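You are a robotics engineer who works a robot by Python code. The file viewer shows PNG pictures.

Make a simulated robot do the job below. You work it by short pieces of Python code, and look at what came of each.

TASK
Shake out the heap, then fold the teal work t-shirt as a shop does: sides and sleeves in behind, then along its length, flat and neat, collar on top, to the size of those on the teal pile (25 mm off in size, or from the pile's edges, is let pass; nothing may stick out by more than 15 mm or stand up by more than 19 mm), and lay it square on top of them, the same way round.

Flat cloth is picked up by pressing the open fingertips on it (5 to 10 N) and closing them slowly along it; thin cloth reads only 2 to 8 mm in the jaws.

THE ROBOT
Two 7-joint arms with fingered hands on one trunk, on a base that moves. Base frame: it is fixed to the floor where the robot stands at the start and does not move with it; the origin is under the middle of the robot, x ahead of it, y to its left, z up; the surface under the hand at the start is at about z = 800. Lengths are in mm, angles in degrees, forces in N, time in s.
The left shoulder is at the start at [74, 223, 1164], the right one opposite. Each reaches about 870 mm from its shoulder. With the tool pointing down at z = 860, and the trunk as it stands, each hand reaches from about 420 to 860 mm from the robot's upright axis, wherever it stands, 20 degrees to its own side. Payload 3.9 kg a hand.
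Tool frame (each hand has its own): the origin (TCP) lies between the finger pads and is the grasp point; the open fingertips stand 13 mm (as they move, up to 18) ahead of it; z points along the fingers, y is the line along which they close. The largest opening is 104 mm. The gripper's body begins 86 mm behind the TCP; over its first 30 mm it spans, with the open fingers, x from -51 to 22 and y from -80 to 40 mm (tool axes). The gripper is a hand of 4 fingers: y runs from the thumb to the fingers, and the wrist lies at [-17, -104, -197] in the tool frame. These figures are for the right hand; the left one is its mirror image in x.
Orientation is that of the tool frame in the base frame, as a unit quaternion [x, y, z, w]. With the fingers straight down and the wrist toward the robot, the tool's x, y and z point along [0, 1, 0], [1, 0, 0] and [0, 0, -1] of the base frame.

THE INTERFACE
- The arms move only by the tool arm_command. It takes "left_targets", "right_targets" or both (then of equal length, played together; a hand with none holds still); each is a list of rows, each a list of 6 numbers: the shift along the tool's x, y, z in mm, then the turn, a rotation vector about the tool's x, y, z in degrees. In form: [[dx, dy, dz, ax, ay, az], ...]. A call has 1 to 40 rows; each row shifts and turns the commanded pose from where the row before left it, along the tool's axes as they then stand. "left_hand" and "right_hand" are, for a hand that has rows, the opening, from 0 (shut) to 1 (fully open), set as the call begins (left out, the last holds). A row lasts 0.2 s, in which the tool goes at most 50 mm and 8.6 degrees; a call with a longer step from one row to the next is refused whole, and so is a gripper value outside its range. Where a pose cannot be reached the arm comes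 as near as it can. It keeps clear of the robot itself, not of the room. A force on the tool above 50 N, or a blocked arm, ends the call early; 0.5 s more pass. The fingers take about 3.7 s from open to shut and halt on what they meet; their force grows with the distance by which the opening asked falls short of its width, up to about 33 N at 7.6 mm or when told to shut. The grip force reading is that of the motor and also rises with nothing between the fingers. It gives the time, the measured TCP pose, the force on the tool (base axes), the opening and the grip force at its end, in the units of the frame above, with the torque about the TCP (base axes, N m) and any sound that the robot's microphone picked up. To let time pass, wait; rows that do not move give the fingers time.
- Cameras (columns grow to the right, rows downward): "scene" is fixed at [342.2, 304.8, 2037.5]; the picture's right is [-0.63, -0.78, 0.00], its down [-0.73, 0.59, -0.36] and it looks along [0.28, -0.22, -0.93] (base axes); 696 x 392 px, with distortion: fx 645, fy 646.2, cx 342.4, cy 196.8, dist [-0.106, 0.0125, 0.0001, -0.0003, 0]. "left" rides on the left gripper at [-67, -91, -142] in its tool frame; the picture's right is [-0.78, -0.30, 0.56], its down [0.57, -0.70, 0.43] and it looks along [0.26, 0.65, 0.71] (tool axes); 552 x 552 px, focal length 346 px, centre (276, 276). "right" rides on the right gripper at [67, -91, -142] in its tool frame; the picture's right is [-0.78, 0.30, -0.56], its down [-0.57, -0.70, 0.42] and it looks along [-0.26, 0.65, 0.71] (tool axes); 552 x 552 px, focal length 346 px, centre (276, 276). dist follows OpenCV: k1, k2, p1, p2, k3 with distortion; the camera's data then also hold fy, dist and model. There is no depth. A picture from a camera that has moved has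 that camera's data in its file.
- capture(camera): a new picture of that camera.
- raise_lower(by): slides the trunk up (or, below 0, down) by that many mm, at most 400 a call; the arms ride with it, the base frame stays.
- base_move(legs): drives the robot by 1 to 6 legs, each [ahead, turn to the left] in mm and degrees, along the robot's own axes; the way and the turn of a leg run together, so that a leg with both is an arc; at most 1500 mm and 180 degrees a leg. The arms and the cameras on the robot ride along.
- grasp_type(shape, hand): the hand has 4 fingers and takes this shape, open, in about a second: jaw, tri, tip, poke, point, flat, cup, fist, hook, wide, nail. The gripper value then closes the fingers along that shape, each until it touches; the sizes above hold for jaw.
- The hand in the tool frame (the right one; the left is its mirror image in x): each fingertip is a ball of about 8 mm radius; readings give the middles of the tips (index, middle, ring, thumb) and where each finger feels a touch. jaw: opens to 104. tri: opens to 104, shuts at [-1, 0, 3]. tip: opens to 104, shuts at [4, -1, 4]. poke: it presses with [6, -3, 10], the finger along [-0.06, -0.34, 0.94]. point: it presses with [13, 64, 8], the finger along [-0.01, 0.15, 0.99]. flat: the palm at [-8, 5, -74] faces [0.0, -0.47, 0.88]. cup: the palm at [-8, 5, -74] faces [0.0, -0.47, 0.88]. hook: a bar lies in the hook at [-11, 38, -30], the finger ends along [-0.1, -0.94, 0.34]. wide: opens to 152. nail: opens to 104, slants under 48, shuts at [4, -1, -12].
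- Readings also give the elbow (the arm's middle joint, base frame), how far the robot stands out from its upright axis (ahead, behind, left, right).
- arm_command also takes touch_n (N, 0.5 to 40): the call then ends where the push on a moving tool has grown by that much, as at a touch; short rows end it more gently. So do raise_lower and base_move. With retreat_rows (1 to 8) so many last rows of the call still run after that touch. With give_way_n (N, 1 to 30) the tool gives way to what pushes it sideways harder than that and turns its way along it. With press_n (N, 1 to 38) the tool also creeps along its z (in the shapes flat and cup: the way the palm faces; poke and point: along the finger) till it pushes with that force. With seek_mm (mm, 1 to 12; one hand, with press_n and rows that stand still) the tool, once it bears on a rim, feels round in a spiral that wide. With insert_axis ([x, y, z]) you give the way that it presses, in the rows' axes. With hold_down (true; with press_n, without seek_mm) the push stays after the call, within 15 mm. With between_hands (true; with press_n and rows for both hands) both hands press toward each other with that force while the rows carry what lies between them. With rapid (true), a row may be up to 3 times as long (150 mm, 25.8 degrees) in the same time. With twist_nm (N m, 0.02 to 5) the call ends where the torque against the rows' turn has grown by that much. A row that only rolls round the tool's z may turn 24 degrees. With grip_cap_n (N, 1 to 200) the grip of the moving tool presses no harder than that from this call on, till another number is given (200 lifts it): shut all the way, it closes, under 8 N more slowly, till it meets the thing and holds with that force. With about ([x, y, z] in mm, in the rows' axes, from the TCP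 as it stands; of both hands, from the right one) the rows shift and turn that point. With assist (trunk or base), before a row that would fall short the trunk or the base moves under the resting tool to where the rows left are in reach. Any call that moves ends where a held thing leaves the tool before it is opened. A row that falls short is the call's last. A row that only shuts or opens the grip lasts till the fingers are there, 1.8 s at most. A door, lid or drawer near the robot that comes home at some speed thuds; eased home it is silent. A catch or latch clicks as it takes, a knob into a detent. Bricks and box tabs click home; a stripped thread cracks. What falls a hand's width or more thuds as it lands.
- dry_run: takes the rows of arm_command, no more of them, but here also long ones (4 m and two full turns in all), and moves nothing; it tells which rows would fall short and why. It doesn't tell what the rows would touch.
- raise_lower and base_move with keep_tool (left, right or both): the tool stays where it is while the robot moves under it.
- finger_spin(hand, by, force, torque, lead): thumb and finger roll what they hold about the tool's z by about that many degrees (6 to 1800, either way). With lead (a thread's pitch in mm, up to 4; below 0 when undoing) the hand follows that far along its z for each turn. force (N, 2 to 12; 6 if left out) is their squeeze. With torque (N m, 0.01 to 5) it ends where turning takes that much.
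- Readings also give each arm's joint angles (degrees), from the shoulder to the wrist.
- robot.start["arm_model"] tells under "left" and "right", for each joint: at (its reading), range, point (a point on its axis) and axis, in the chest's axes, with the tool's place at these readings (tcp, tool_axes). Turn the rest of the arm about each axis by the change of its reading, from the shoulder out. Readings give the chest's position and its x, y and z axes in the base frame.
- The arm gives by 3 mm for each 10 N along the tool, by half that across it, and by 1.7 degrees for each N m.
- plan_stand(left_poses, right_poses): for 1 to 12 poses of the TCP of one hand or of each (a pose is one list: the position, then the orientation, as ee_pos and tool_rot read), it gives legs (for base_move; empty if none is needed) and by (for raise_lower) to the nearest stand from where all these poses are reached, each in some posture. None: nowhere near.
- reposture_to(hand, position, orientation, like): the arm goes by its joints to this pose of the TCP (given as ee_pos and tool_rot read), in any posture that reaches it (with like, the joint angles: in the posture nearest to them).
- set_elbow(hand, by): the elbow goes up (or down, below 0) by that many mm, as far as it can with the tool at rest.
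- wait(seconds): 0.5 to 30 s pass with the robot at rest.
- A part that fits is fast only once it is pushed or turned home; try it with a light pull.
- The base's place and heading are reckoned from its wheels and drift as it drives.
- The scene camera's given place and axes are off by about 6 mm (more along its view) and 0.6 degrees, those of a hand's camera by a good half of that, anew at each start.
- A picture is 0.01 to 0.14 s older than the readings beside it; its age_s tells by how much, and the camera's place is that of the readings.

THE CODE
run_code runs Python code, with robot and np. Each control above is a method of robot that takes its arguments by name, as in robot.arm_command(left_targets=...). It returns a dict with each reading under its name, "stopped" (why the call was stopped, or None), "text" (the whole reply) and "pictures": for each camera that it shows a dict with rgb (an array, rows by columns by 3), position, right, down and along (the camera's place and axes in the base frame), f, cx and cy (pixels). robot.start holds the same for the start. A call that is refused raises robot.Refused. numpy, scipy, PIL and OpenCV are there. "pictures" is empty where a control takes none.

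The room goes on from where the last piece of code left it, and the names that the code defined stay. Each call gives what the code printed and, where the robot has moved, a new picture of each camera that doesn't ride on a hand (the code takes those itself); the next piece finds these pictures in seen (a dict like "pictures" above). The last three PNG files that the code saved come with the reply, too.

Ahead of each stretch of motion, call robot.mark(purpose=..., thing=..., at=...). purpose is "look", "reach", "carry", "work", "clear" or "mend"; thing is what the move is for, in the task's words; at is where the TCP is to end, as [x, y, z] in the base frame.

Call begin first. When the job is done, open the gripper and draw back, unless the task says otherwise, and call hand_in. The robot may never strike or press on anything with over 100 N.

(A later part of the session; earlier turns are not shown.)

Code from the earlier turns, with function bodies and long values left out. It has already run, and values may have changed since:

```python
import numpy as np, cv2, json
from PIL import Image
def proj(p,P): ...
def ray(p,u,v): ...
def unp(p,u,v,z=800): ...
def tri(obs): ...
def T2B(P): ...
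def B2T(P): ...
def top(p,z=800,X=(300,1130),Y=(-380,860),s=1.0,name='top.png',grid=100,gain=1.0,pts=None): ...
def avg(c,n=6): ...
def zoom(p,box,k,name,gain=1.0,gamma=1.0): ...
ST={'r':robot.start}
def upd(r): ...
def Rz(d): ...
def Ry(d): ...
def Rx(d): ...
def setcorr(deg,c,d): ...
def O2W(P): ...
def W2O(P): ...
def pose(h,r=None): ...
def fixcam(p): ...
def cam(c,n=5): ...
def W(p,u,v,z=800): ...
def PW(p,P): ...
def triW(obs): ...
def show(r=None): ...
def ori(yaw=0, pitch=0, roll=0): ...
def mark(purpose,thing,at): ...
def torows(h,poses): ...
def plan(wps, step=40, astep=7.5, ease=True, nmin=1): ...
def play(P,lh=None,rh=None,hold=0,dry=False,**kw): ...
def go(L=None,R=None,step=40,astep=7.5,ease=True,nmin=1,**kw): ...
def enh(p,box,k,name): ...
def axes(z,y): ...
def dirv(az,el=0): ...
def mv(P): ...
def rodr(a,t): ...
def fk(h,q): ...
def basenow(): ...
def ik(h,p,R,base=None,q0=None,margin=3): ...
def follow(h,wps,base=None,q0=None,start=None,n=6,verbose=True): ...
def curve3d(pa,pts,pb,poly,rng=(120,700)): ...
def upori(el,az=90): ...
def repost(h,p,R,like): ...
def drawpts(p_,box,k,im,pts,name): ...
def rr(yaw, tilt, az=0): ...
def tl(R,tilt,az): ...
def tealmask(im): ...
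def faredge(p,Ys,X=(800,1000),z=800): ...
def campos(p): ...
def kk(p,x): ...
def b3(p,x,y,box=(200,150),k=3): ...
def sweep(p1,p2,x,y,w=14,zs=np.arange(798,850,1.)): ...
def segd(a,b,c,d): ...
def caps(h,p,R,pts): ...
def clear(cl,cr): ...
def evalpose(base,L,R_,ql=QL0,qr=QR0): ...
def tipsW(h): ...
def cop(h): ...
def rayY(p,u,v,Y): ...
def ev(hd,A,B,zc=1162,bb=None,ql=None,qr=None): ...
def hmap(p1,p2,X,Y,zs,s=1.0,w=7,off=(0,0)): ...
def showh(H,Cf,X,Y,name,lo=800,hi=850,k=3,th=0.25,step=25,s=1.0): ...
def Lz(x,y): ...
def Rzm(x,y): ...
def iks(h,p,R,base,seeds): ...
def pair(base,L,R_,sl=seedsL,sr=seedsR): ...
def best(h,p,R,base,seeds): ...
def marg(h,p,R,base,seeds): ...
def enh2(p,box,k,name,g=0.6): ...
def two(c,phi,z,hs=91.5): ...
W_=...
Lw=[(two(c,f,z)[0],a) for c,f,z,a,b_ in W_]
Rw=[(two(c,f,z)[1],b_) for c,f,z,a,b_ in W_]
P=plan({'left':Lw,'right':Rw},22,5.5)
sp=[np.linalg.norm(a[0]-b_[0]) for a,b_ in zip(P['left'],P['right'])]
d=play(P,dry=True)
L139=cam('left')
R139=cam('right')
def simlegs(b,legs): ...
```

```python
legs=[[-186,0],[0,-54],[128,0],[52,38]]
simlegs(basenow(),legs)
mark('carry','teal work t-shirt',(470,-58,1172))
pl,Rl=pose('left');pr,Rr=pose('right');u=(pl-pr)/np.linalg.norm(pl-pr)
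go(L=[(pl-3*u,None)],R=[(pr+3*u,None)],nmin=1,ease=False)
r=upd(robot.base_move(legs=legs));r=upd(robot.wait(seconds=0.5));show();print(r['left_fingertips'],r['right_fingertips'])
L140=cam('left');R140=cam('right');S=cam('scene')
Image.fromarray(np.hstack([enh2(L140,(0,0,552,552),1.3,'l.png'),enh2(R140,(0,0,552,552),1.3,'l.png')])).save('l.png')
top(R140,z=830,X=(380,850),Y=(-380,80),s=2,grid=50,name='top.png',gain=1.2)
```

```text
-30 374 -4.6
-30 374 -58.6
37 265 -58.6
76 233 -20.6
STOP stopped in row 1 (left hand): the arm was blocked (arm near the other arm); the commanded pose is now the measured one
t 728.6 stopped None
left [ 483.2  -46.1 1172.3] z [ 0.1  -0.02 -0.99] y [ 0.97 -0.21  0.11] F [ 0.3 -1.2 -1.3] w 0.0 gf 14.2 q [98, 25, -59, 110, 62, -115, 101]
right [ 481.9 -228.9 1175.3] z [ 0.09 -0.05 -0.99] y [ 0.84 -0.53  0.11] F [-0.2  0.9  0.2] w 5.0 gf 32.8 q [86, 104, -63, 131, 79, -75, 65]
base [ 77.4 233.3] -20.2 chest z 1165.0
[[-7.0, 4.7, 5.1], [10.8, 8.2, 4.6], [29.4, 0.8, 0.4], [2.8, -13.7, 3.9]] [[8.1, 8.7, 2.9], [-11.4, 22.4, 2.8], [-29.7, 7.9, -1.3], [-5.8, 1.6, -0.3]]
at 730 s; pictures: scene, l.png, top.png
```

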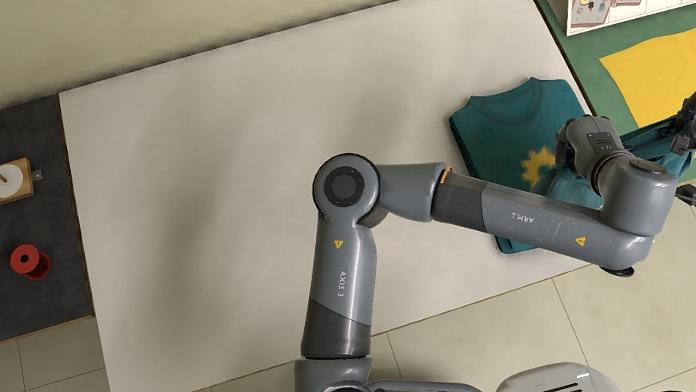

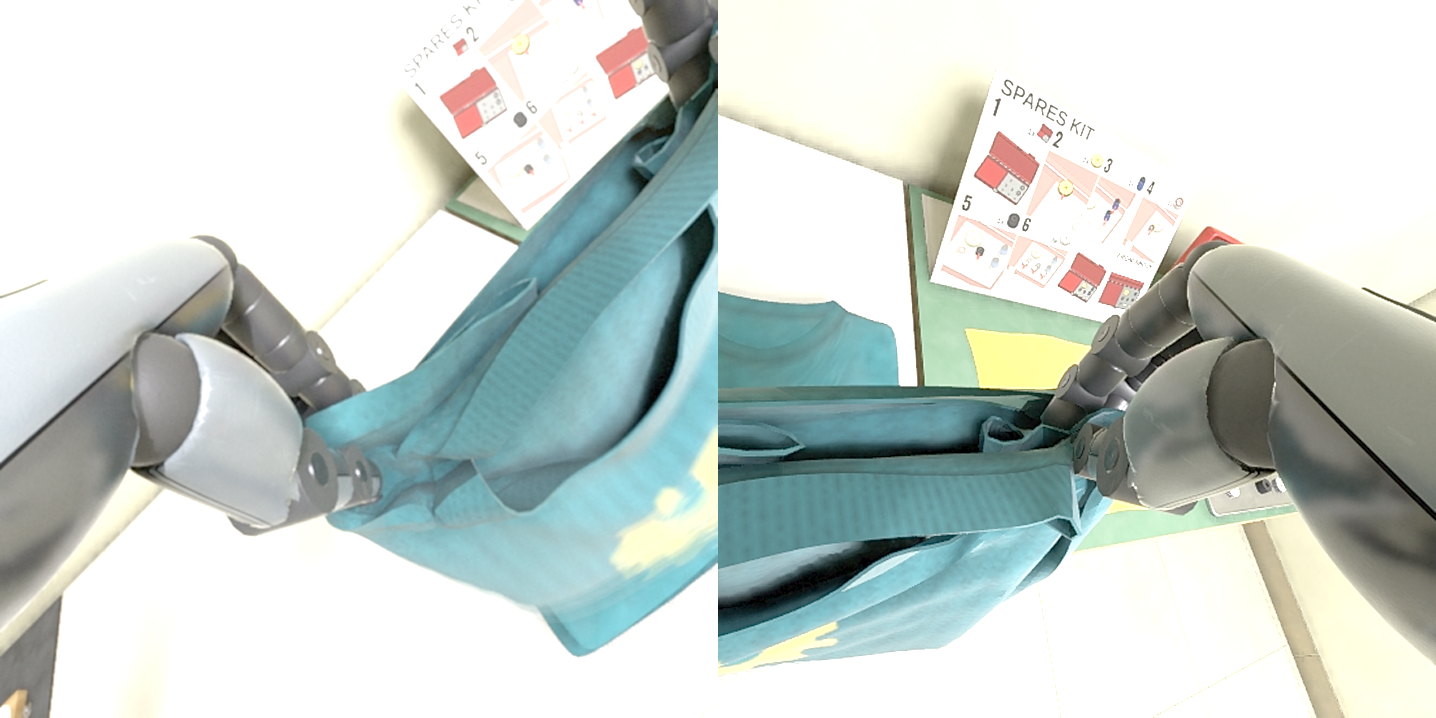

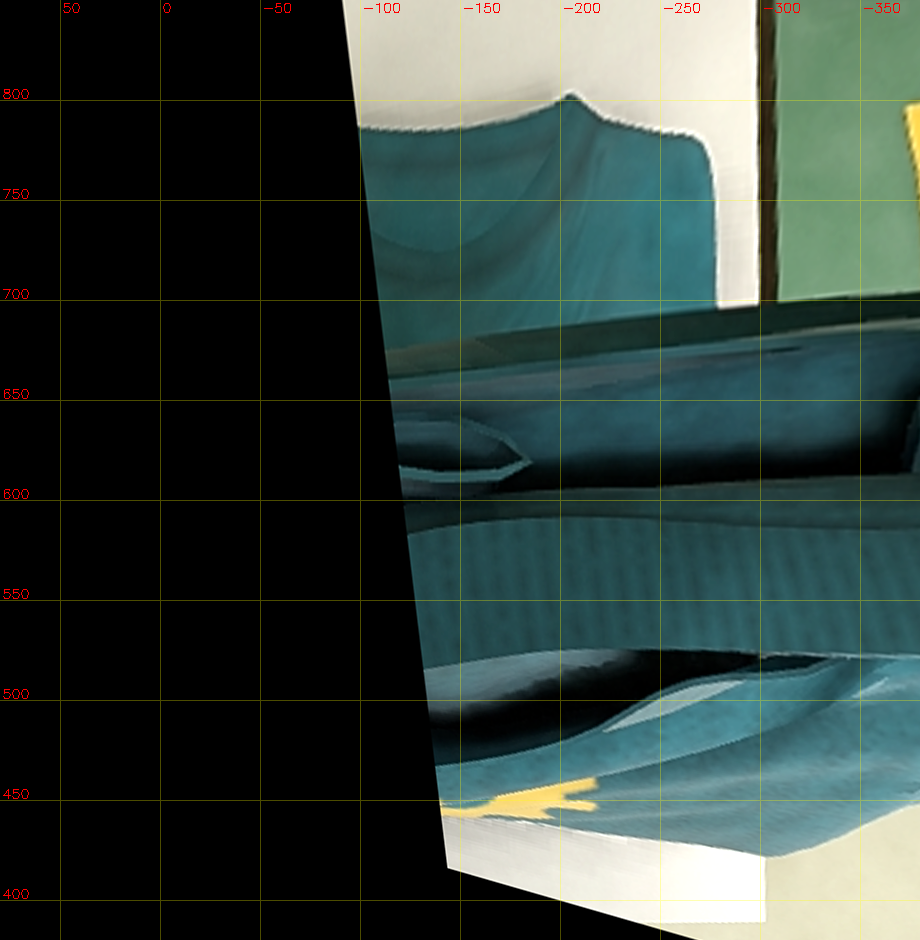

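```python
top(L140,z=828,X=(380,650),Y=(-200,120),s=3,grid=25,name='top.png',gain=1.1)
top(S,z=830,X=(380,850),Y=(-380,80),s=2,grid=50,name='top2.png',gain=1.7)
print(campos(L140),campos(R140))
def ray(p,u,v,X):
    a=np.array(W(p,u,v,800));c=campos(p);t=(X-c[0])/(a[0]-c[0]);return c+t*(a-c)
for X_ in(465,480): print(ray(L140,530/1.3,607/1.3,X_).round(),ray(R140,227/1.3,647/1.3,X_).round())
```

```text
[ 365.77919253  -88.78408499 1303.9       ] [ 428.89818305 -115.83298581 1307.9       ]
Traceback (most recent call last):
  File "code262", line 6, in <module>
    for X_ in(465,480): print(ray(L140,530/1.3,607/1.3,X_).round(),ray(R140,227/1.3,647/1.3,X_).round())
                              ~~~^^^^^^^^^^^^^^^^^^^^^^^^^
  File "code262", line 5, in ray
    a=np.array(W(p,u,v,800));c=campos(p);t=(X-c[0])/(a[0]-c[0]);return c+t*(a-c)
               ~^^^^^^^^^^^
  File "code8", line 23, in W
    def W(p,u,v,z=800): return B2T(unp(p,u,v,z))
                                   ~~~^^^^^^^^^
  File "code2", line 21, in unp
    r=ray(p,u,v); t=(z-p['position'][2])/r[2]
TypeError: ray() missing 1 required positional argument: 'X'
at 730 s; pictures: top.png, top2.png
```

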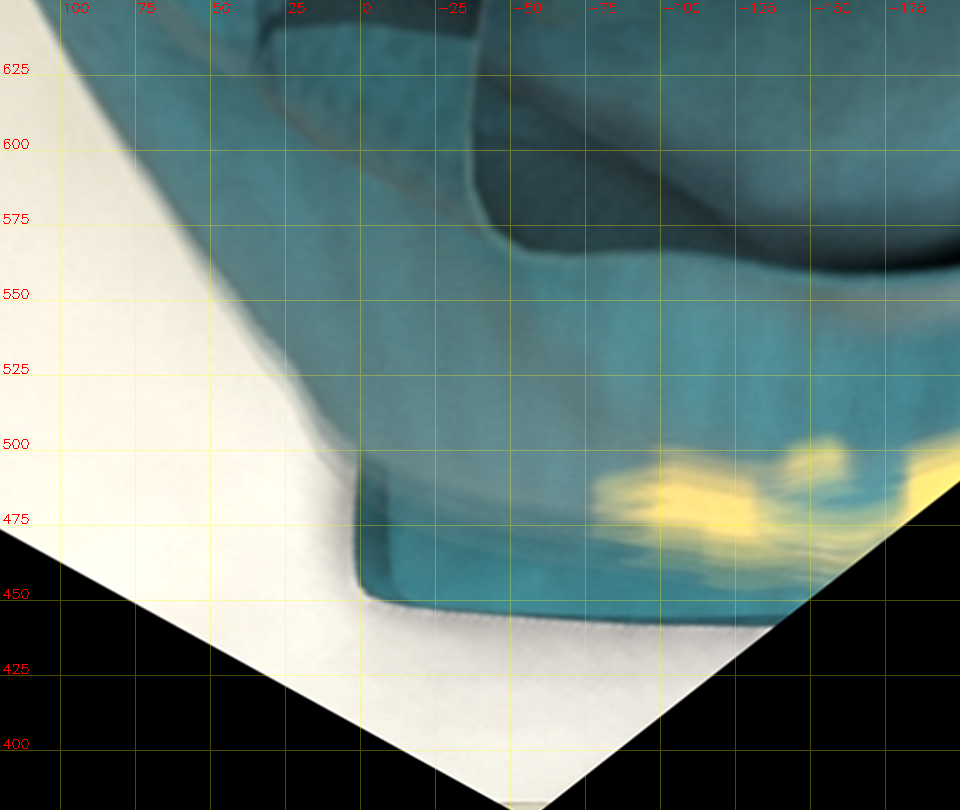

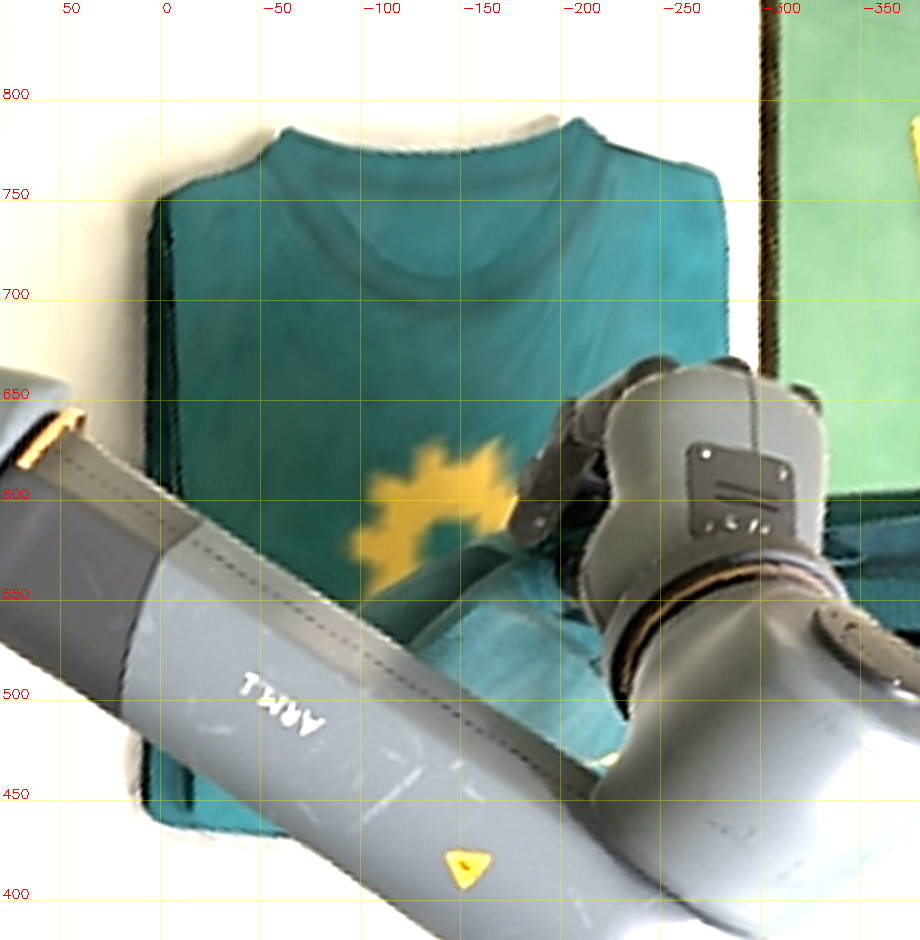

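```python
import linecache
src=''.join(linecache.getlines('code2'))
i=src.find('def ray');j=src.find('\ndef ',i+5)
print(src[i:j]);exec(src[i:j])
def rayX(p,u,v,X):
    a=np.array(W(p,u,v,800));c=campos(p);t=(X-c[0])/(a[0]-c[0]);return c+t*(a-c)
L141=cam('left');R141=cam('right')
Image.fromarray(np.hstack([enh2(L141,(0,0,552,552),1.3,'l.png'),enh2(R141,(0,0,552,552),1.3,'l.png')])).save('l.png')
for X_ in(460,480): print(rayX(L140,530/1.3,607/1.3,X_).round(),rayX(R140,227/1.3,647/1.3,X_).round())
```

```text
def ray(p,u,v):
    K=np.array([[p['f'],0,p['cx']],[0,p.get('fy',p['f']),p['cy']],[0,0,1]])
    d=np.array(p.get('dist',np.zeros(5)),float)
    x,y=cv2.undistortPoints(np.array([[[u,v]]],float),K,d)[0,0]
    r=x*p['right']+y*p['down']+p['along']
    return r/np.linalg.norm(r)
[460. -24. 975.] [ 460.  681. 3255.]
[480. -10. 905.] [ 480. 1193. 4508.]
at 730 s; pictures: l.png
```

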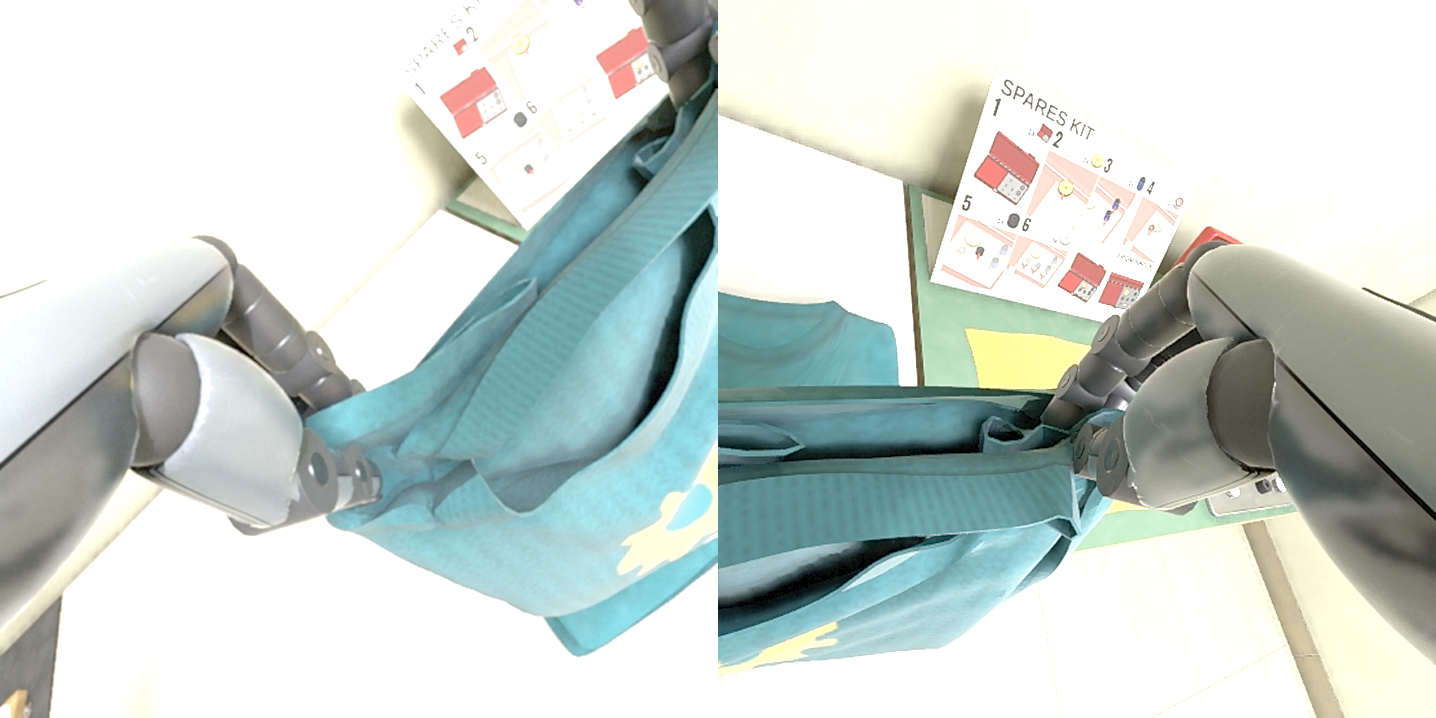

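```python
def lr(X,z,pt,dx=0,yl=-45,yr=-226,yawl=-20,yawr=-28): return ((X,yl,z),ori(yawl,pt)),((X+dx,yr,z+3),ori(yawr,pt))
W1=[lr(458,1155,0,5),lr(446,1128,-2,8),lr(462,1098,-2,6),lr(505,1060,-2,4),lr(570,1005,-3,2)]
P=plan({'left':[w[0] for w in W1],'right':[w[1] for w in W1]},14,4)
print(len(P['left']))
d=play(P,dry=True)
W2=[lr(635,948,-5),lr(690,895,-7),lr(725,860,-8)]
Pall=plan({'left':[w[0] for w in W1+W2],'right':[w[1] for w in W1+W2]},20,4)
d2=play(Pall,dry=True)
```

```text
19
every row is in reach
left fingertips at the last pose, as now bent (base frame): [[537.0, -247.0, 999.0], [551.0, -235.0, 999.0], [557.0, -217.0, 1004.0], [530.0, -228.0, 1001.0]]
right fingertips at the last pose, as now bent (base frame): [[487.0, -411.0, 1005.0], [482.0, -433.0, 1004.0], [458.0, -436.0, 1009.0], [472.0, -415.0, 1008.0]]
every row is in reach
left fingertips at the last pose, as now bent (base frame): [[681.0, -302.0, 854.0], [695.0, -290.0, 853.0], [702.0, -273.0, 858.0], [675.0, -283.0, 857.0]]
right fingertips at the last pose, as now bent (base frame): [[630.0, -465.0, 859.0], [624.0, -488.0, 858.0], [601.0, -490.0, 863.0], [615.0, -470.0, 863.0]]
at 730 s; pictures: scene
```

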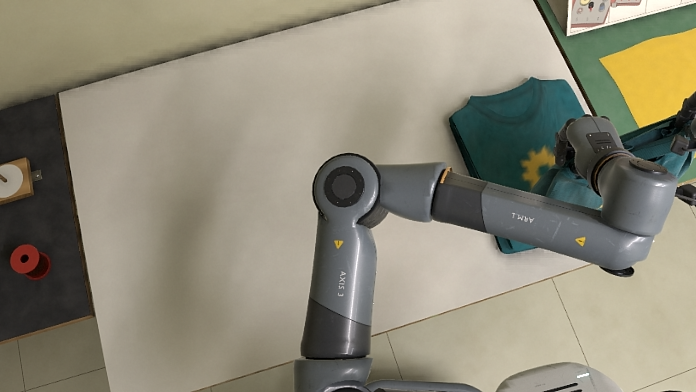

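```python
W1=[lr(460,1157,0,4,yr=-228),lr(446,1128,-2,8,yr=-227),lr(462,1098,-2,6),lr(505,1060,-2,4),lr(570,1005,-3,2)]
P=plan({'left':[w[0] for w in W1],'right':[w[1] for w in W1]},14,4)
mark('carry','teal work t-shirt',(725,-45,860))
play(P,hold=1);show();print(ST['r']['left_fingertips'],ST['r']['right_fingertips'])
L142=cam('left');R142=cam('right');S=cam('scene')
Image.fromarray(np.hstack([enh2(L142,(0,0,552,552),1.3,'l.png'),enh2(R142,(0,0,552,552),1.3,'l.png')])).save('l.png')
top(S,z=835,X=(380,850),Y=(-380,80),s=2,grid=50,name='top2.png',gain=1.7)
```

```text
t 734.0 stopped None
left [ 570.3  -44.8 1004.6] z [-0.05  0.02 -1.  ] y [ 0.94 -0.34 -0.05] F [ 0.1 -1.  -1.1] w 0.0 gf 15.1 q [91, 34, -80, 106, 60, -84, 94]
right [ 572.  -226.8 1006.9] z [-0.04  0.02 -1.  ] y [ 0.88 -0.47 -0.05] F [-0.4  0.5  0.3] w 5.0 gf 32.7 q [75, 82, -75, 115, 65, -64, 66]
base [ 77.4 233.3] -20.1 chest z 1164.7
[[-7.6, 4.0, 4.0], [11.1, 7.2, 6.6], [29.4, 0.8, 0.4], [2.8, -13.7, 3.9]] [[8.1, 8.7, 2.9], [-11.4, 22.4, 2.8], [-29.7, 7.9, -1.3], [-5.8, 1.6, -0.3]]
at 734 s; pictures: scene, l.png, top2.png
```

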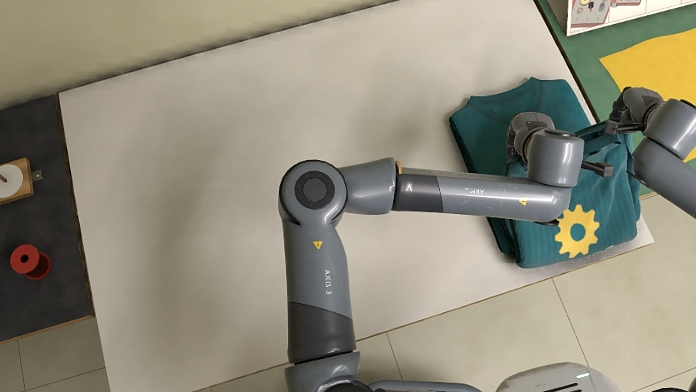

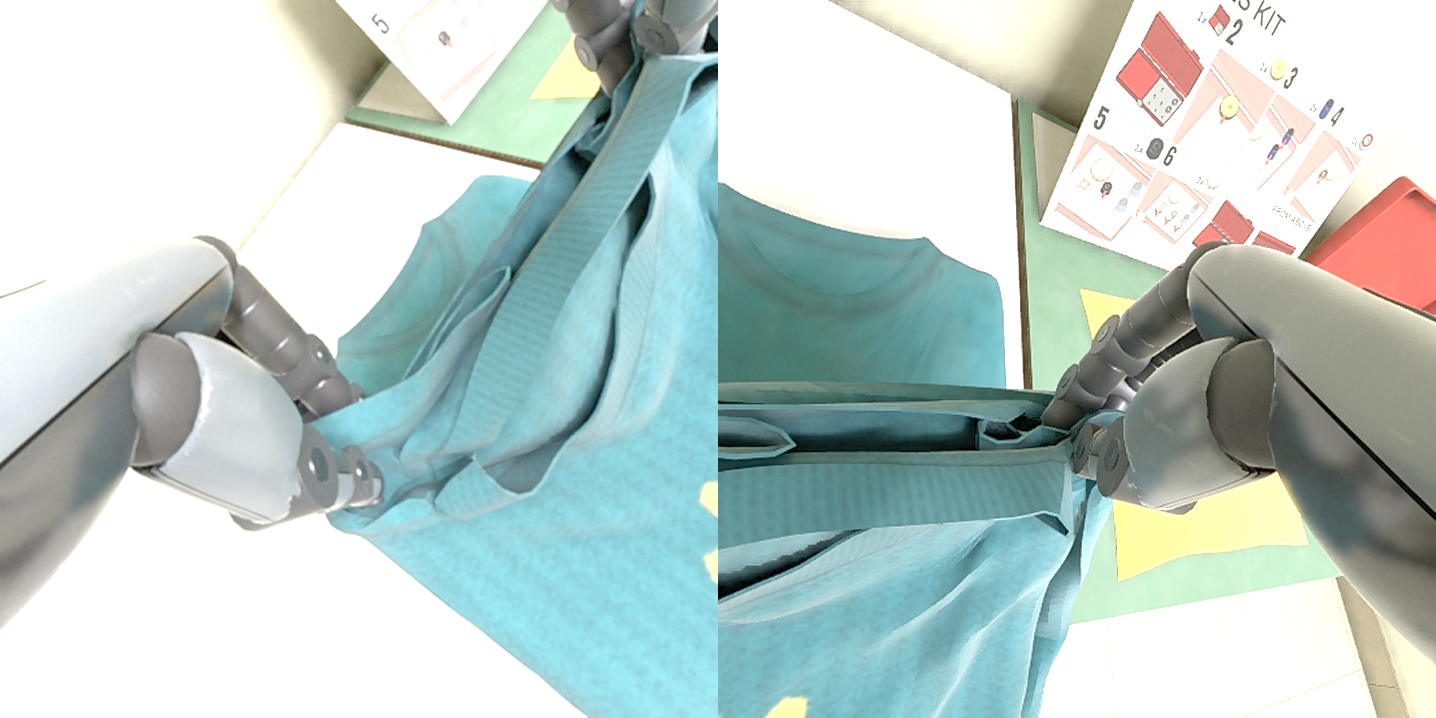

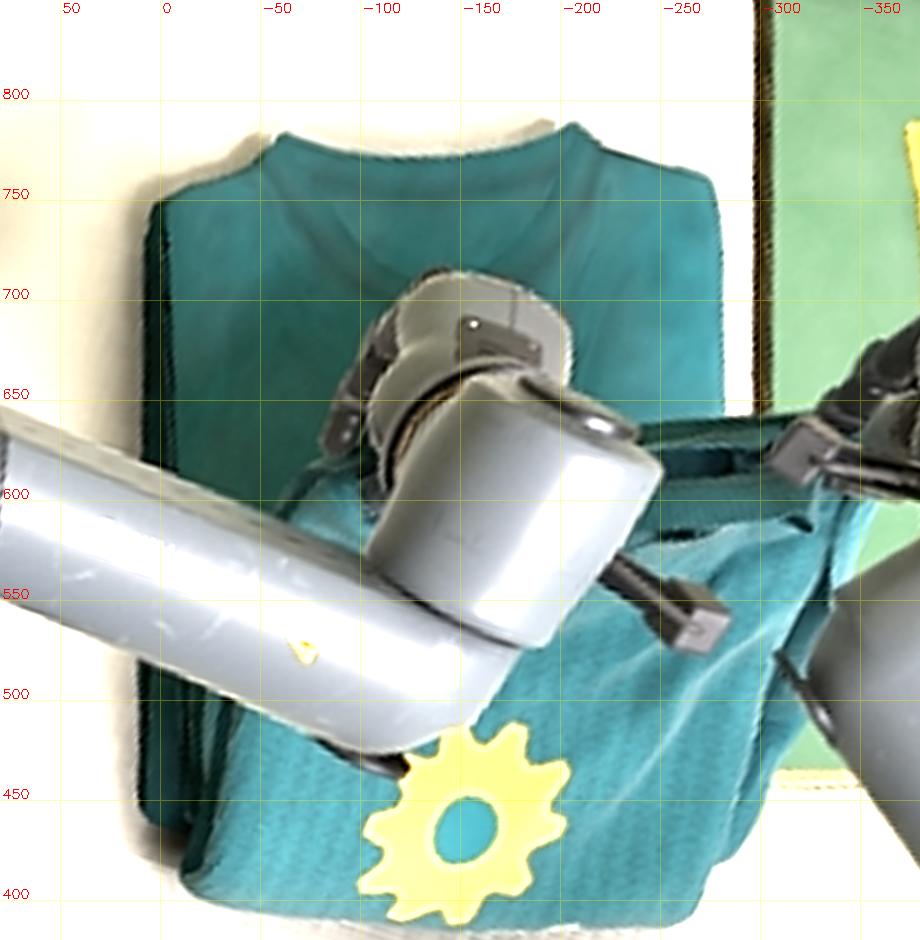

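```python
W2=[lr(635,952,-5),lr(680,910,-7),lr(705,885,-8)]
P=plan({'left':[w[0] for w in W2],'right':[w[1] for w in W2]},14,4)
play(P,hold=1);show();print(ST['r']['left_fingertips'],ST['r']['right_fingertips'])
L143=cam('left');R143=cam('right');S=cam('scene')
Image.fromarray(np.hstack([enh2(L143,(0,0,552,552),1.3,'l.png'),enh2(R143,(0,0,552,552),1.3,'l.png')])).save('l.png')
top(S,z=840,X=(360,850),Y=(-380,80),s=2,grid=50,name='top2.png',gain=1.7)
```

```text
t 737.9 stopped None
left [704.4 -46.2 885.2] z [-0.13  0.04 -0.99] y [ 0.93 -0.34 -0.13] F [-0.3 -0.4 -0.7] w 0.0 gf 14.6 q [81, 25, -84, 72, 59, -65, 73]
right [ 703.8 -225.7  888.1] z [-0.13  0.07 -0.99] y [ 0.87 -0.46 -0.14] F [-0.6  0.1  0.2] w 5.0 gf 33.2 q [74, 48, -80, 71, 67, -58, 54]
base [ 77.4 233.3] -20.2 chest z 1165.9
[[-7.6, 4.0, 4.0], [11.1, 7.2, 6.6], [29.4, 0.8, 0.4], [3.5, -13.7, 3.8]] [[8.1, 8.7, 2.9], [-11.4, 22.4, 2.8], [-29.9, 6.8, -2.0], [-5.8, 1.6, -0.3]]
at 738 s; pictures: scene, l.png, top2.png
```

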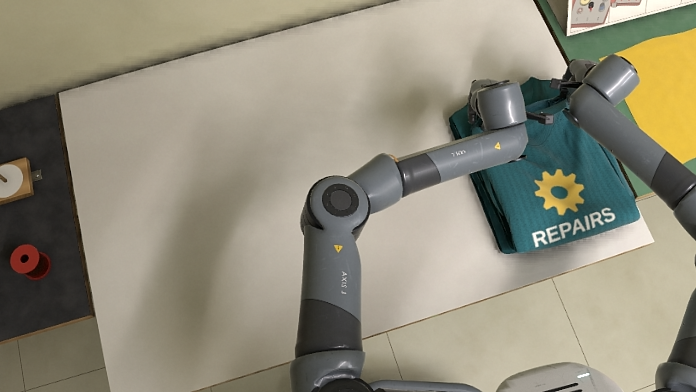

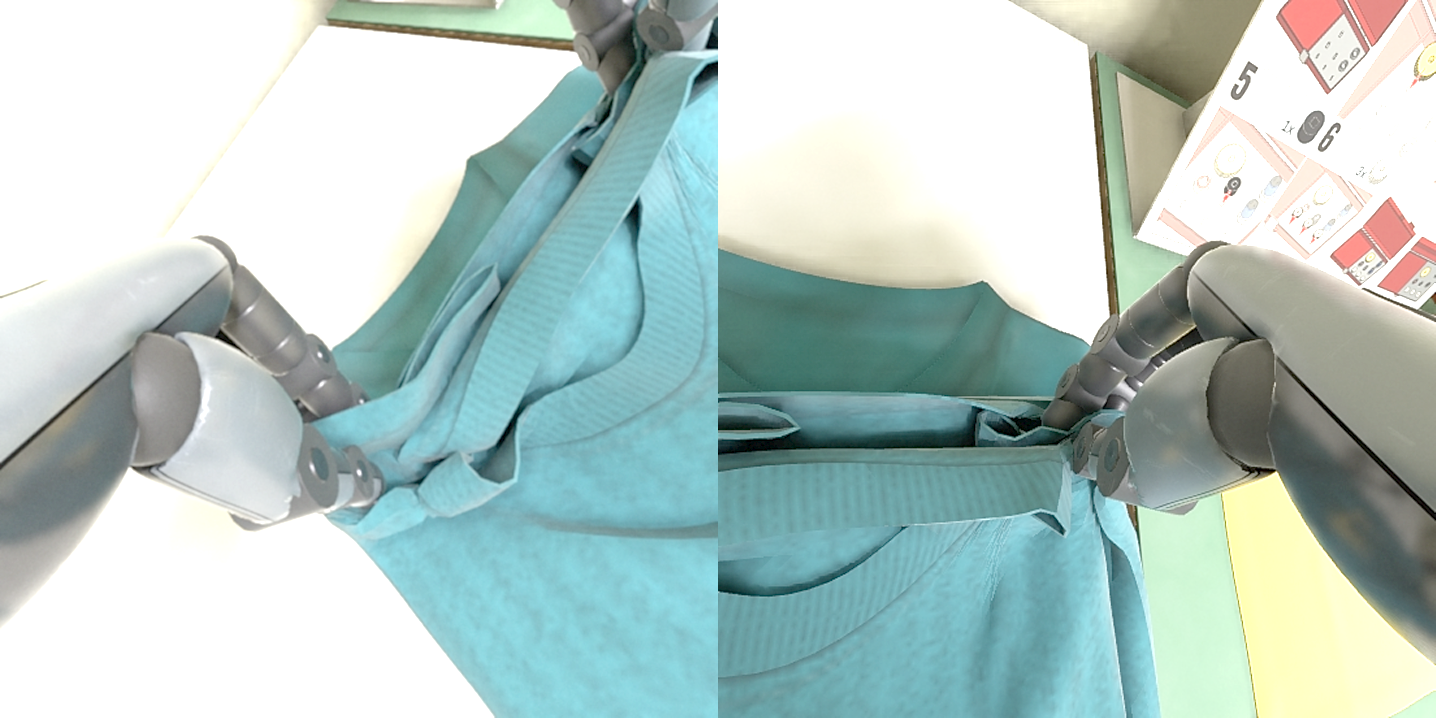

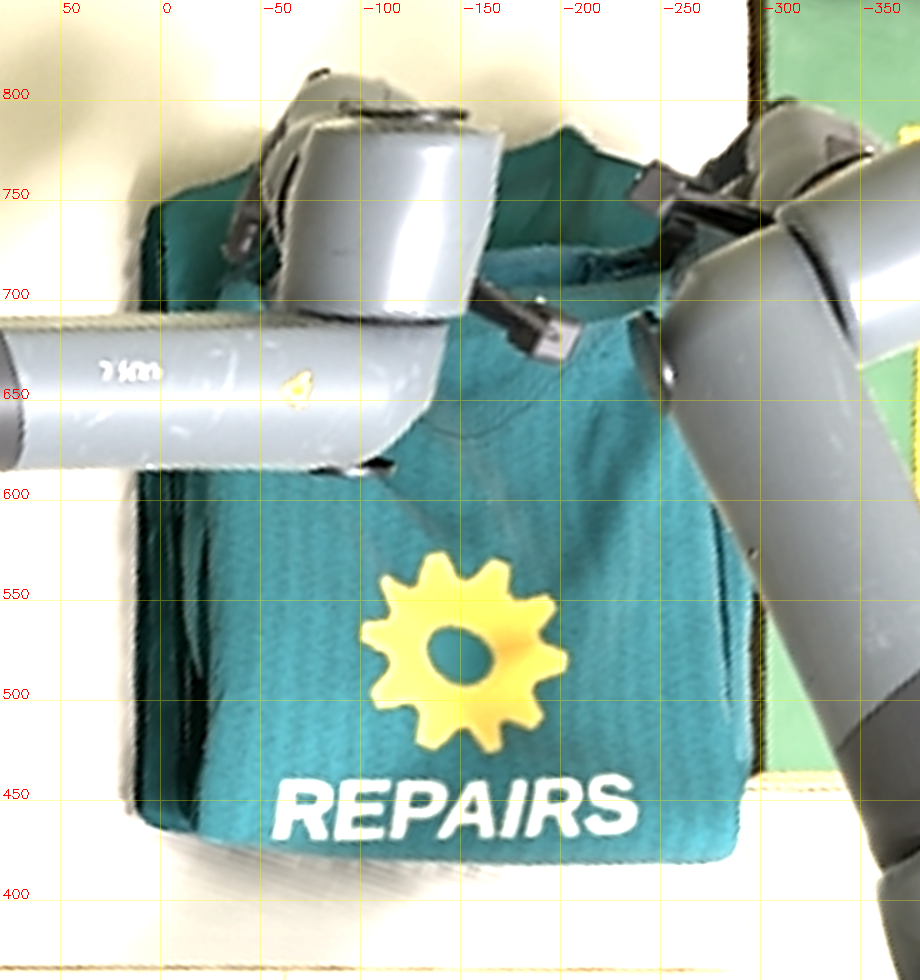

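```python
r=upd(robot.base_move(legs=[[85,0]],keep_tool='both'));r=upd(robot.wait(seconds=0.5));show()
pl,Rl=pose('left');pr,Rr=pose('right')
P=plan({'left':[(pl+[11,0,-25],ori(-16,-28))],'right':[(pr+[16,0,-25],ori(-26,-26))]},8,4)
d=play(P,dry=True)
if 'every row' in d['text']:
    play(P,hold=1);show();print(ST['r']['left_fingertips'],ST['r']['right_fingertips'])
L144=cam('left');R144=cam('right');S=cam('scene')
Image.fromarray(np.hstack([enh2(L144,(0,0,552,552),1.3,'l.png'),enh2(R144,(0,0,552,552),1.3,'l.png')])).save('l.png')
top(S,z=845,X=(360,850),Y=(-380,80),s=2,grid=50,name='top2.png',gain=1.7)
```

```text
t 741.2 stopped None
left [705.8 -47.6 885.4] z [-0.13  0.04 -0.99] y [ 0.93 -0.34 -0.13] F [-0.3 -0.4 -0.8] w 0.0 gf 14.7 q [79, 34, -85, 97, 53, -72, 87]
right [ 705.9 -226.7  888.5] z [-0.13  0.07 -0.99] y [ 0.87 -0.46 -0.14] F [-0.7  0.1  0.3] w 5.0 gf 33.2 q [70, 63, -80, 98, 59, -60, 68]
base [159.5 200.3] -20.1 chest z 1165.4
every row is in reach
left fingertips at the last pose, as now bent (base frame): [[672.0, -300.0, 855.0], [684.0, -287.0, 852.0], [692.0, -270.0, 859.0], [665.0, -283.0, 864.0]]
right fingertips at the last pose, as now bent (base frame): [[626.0, -463.0, 857.0], [620.0, -484.0, 851.0], [599.0, -489.0, 862.0], [612.0, -469.0, 863.0]]
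t 743.2 stopped None
left [715.9 -47.5 862. ] z [-0.45  0.13 -0.88] y [ 0.85 -0.24 -0.47] F [ 0.4 -0.3  0.8] w 0.0 gf 14.9 q [79, 24, -80, 73, 76, -77, 70]
right [ 721.5 -226.2  864.6] z [-0.39  0.19 -0.9 ] y [ 0.81 -0.39 -0.44] F [-1.2 -0.4  2.2] w 5.0 gf 33.5 q [74, 48, -78, 72, 81, -70, 46]
base [159.5 200.3] -20.1 chest z 1165.3
[[-7.6, 4.0, 4.0], [11.0, 6.1, 4.9], [29.4, 0.8, 0.4], [3.5, -13.7, 3.8]] [[8.1, 8.7, 2.9], [-11.4, 22.4, 2.8], [-29.9, 6.8, -2.0], [-7.2, 2.5, -0.3]]
at 743 s; pictures: scene, l.png, top2.png
```

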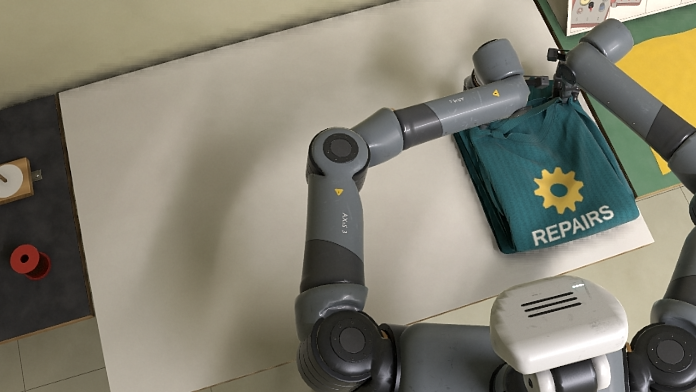

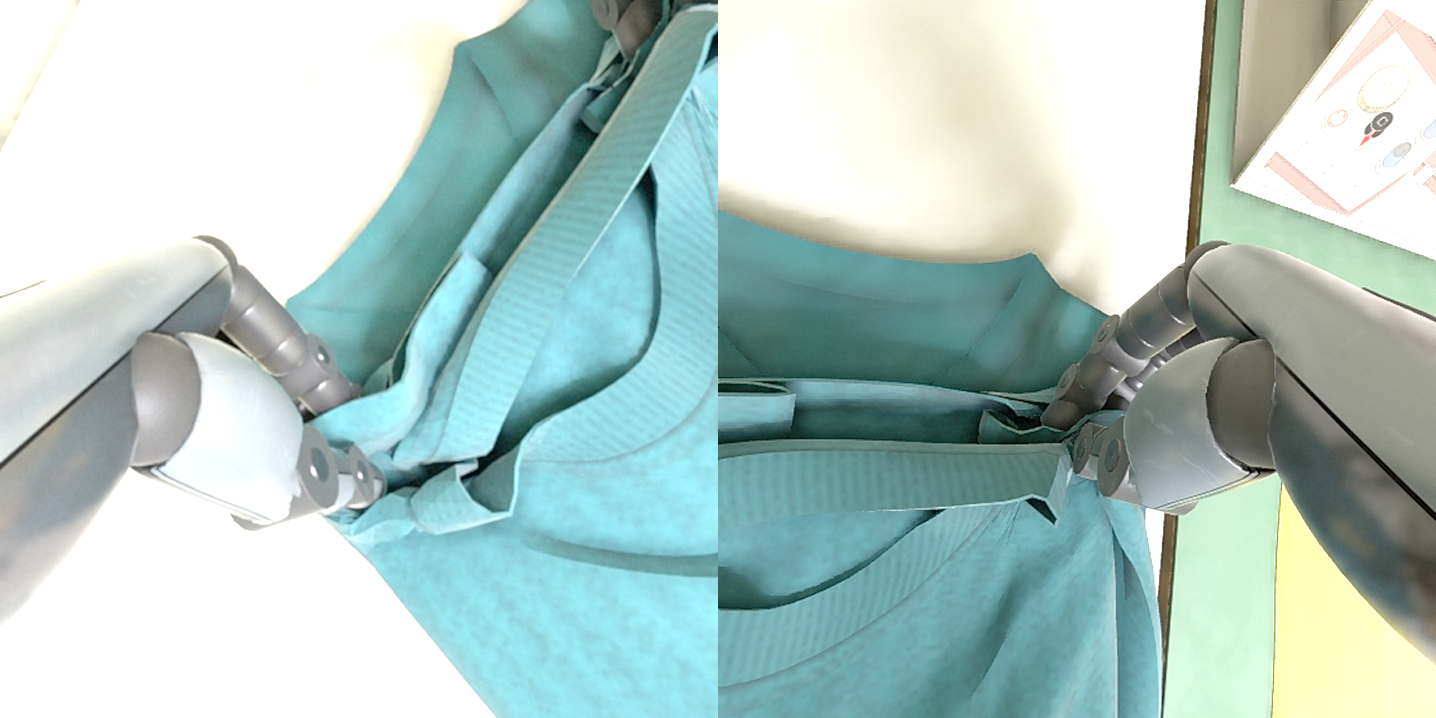

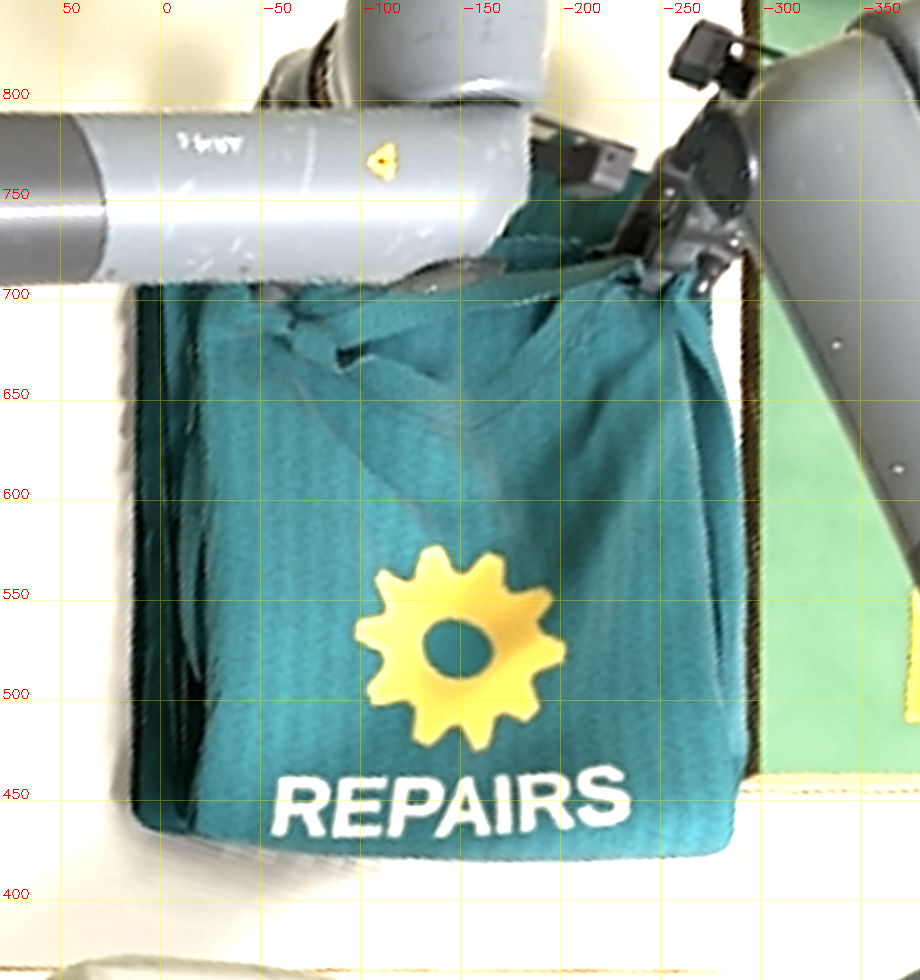

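```python
mark('clear','teal work t-shirt',(768,-38,868))
P1=plan({'left':[((708,-46,868),ori(-13,-15))],'right':[((724,-228,872),ori(-26,-14))]},2.2,2.2)
Pa=plan({'left':[((708,-46,868),ori(-13,-15)),((768,-38,866),ori(-10,5))],'right':[((724,-228,872),ori(-26,-14)),((778,-246,869),ori(-24,5))]},9,4)
print(len(P1['left']));d=play(Pa,dry=True)
if 'every row' in d['text']:
    play(P1,lh=0.35,rh=0.35);show()
    go(L=[((768,-38,866),ori(-10,5))],R=[((778,-246,869),ori(-24,5))],step=9,astep=4,hold=1);show()
    L145=cam('left');R145=cam('right');S=cam('scene')
    Image.fromarray(np.hstack([enh2(L145,(0,0,552,552),1.3,'l.png'),enh2(R145,(0,0,552,552),1.3,'l.png')])).save('l.png')
    top(S,z=845,X=(360,850),Y=(-380,80),s=2,grid=50,name='top2.png',gain=1.7)
```

```text
7
every row is in reach
left fingertips at the last pose, as now bent (base frame): [[727.0, -311.0, 861.0], [738.0, -297.0, 860.0], [742.0, -279.0, 863.0], [716.0, -294.0, 859.0]]
right fingertips at the last pose, as now bent (base frame): [[673.0, -503.0, 866.0], [669.0, -526.0, 867.0], [645.0, -528.0, 871.0], [658.0, -508.0, 868.0]]
t 745.0 stopped None
left [709.1 -45.5 866.7] z [-0.25  0.06 -0.97] y [ 0.94 -0.22 -0.26] F [ 0.1 -0.1 -0.5] w 38.0 gf 0.0 q [80, 30, -84, 89, 62, -74, 88]
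right [ 724.4 -228.4  871. ] z [-0.22  0.1  -0.97] y [ 0.87 -0.43 -0.24] F [-0.3 -0.4  0.5] w 37.0 gf 0.1 q [72, 56, -81, 86, 69, -61, 58]
base [159.6 200.3] -20.1 chest z 1163.8
t 747.0 stopped None
left [767.5 -38.3 865.6] z [ 0.08 -0.01 -1.  ] y [ 0.98 -0.18  0.08] F [-0.2 -0.1 -0.7] w 38.0 gf 0.0 q [78, 32, -92, 90, 39, -71, 101]
right [ 777.3 -245.8  868.5] z [ 0.08 -0.03 -1.  ] y [ 0.91 -0.41  0.08] F [-0.4 -0.3  0.7] w 37.0 gf 0.0 q [67, 55, -82, 85, 43, -47, 71]
base [159.5 200.3] -20.1 chest z 1165.7
at 747 s; pictures: scene, l.png, top2.png
```

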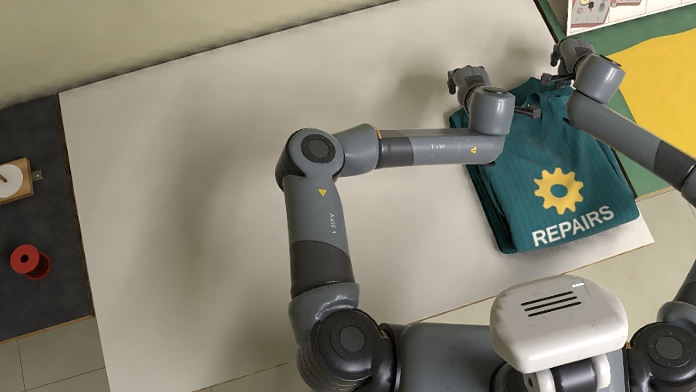

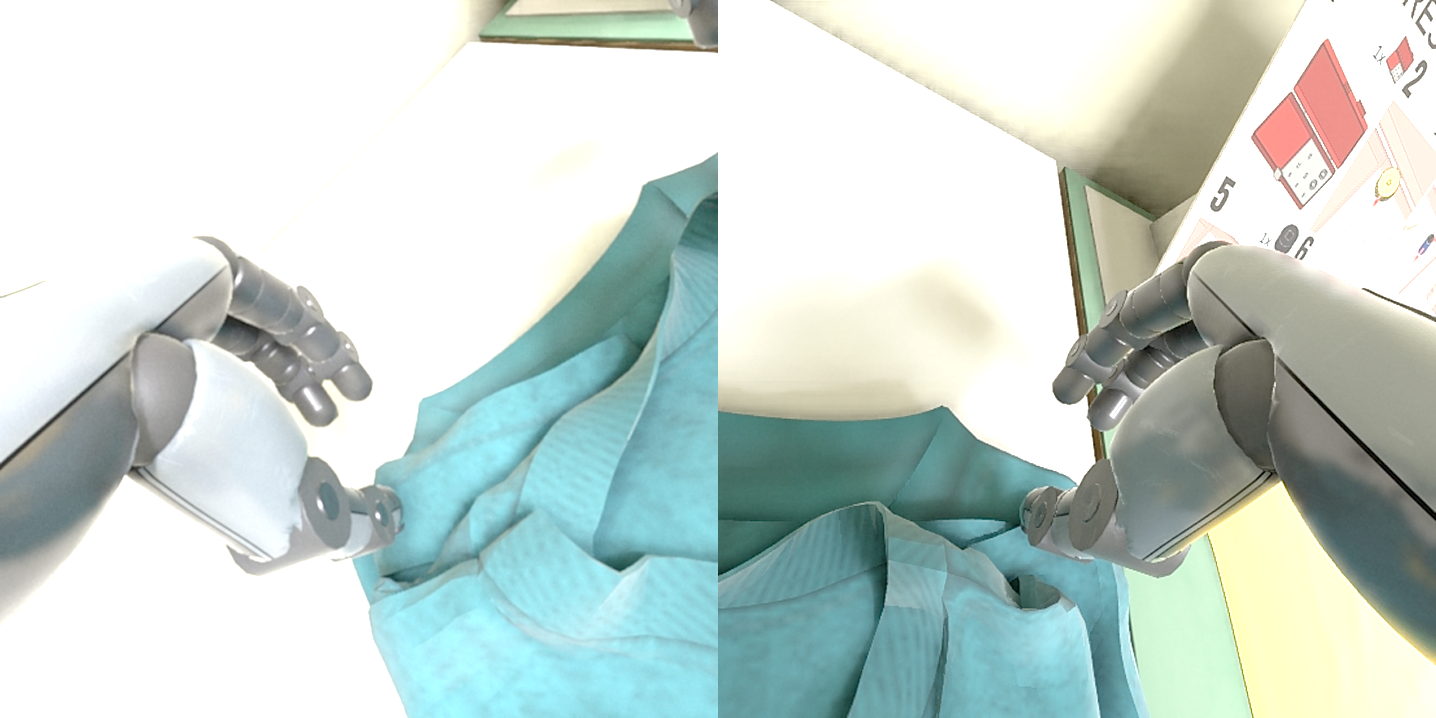

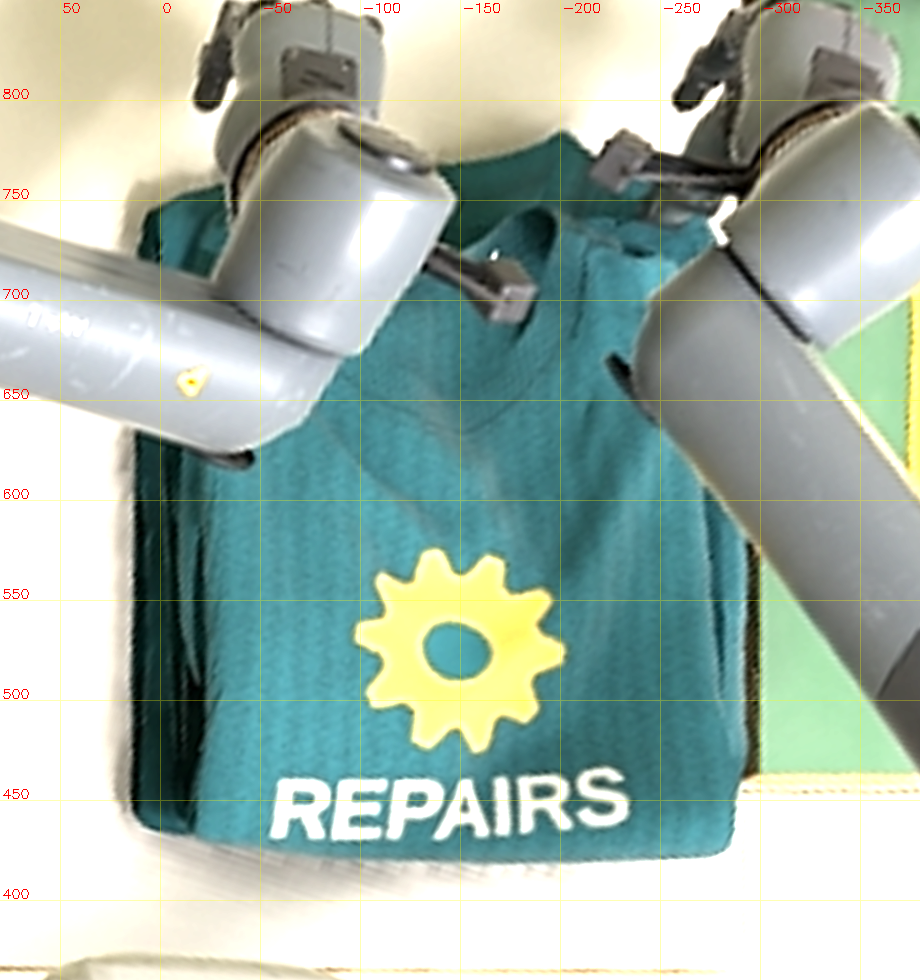

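```python
mark('reach','teal work t-shirt shoulders',(715,-20,945))
P=plan({'left':[((765,-35,900),None),((720,-15,950),ori(-15,3))],'right':[((775,-250,903),None),((720,-265,953),ori(12,3))]},30,7)
d=play(P,dry=True)
if 'every row' in d['text']:
    play(P,hold=1);show()
    L146=cam('left');R146=cam('right');S=cam('scene')
    X=(520,830);Y=(-320,30)
    H,Cf=hmap(L146,R146,X,Y,np.arange(798,900,1.5),w=6)
    showh(H,Cf,X,Y,'h.png',lo=820,hi=885,step=20,k=3)
    Image.fromarray(np.hstack([enh2(L146,(0,0,552,552),1.3,'l.png',.8),enh2(R146,(0,0,552,552),1.3,'l.png',.8)])).save('l.png')
    a=top(L146,z=850,X=(580,830),Y=(-200,50),s=2.8,grid=25,name=None,gain=1.3)
    b_=top(R146,z=850,X=(580,830),Y=(-330,-80),s=2.8,grid=25,name=None,gain=1.3)
    Image.fromarray(np.hstack([a,b_])).save('top.png')
```

```text
every row is in reach
left fingertips at the last pose, as now bent (base frame): [[705.0, -287.0, 949.0], [717.0, -271.0, 948.0], [729.0, -254.0, 952.0], [667.0, -249.0, 946.0]]
right fingertips at the last pose, as now bent (base frame): [[628.0, -494.0, 951.0], [625.0, -513.0, 951.0], [622.0, -534.0, 955.0], [574.0, -494.0, 949.0]]
t 749.3 stopped None
left [720.  -15.5 950.1] z [ 0.05 -0.01 -1.  ] y [ 0.97 -0.26  0.05] F [ 0.4  0.1 -0.7] w 38.0 gf 0.1 q [83, 43, -85, 109, 46, -78, 97]
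right [ 720.3 -264.5  953. ] z [ 0.06  0.01 -1.  ] y [0.98 0.21 0.06] F [-0.3 -0.1  0.2] w 37.0 gf 0.0 q [73, 73, -77, 95, 90, -39, 7]
base [159.5 200.3] -20.1 chest z 1163.0
at 749 s; pictures: scene, h.png, l.png, top.png
```

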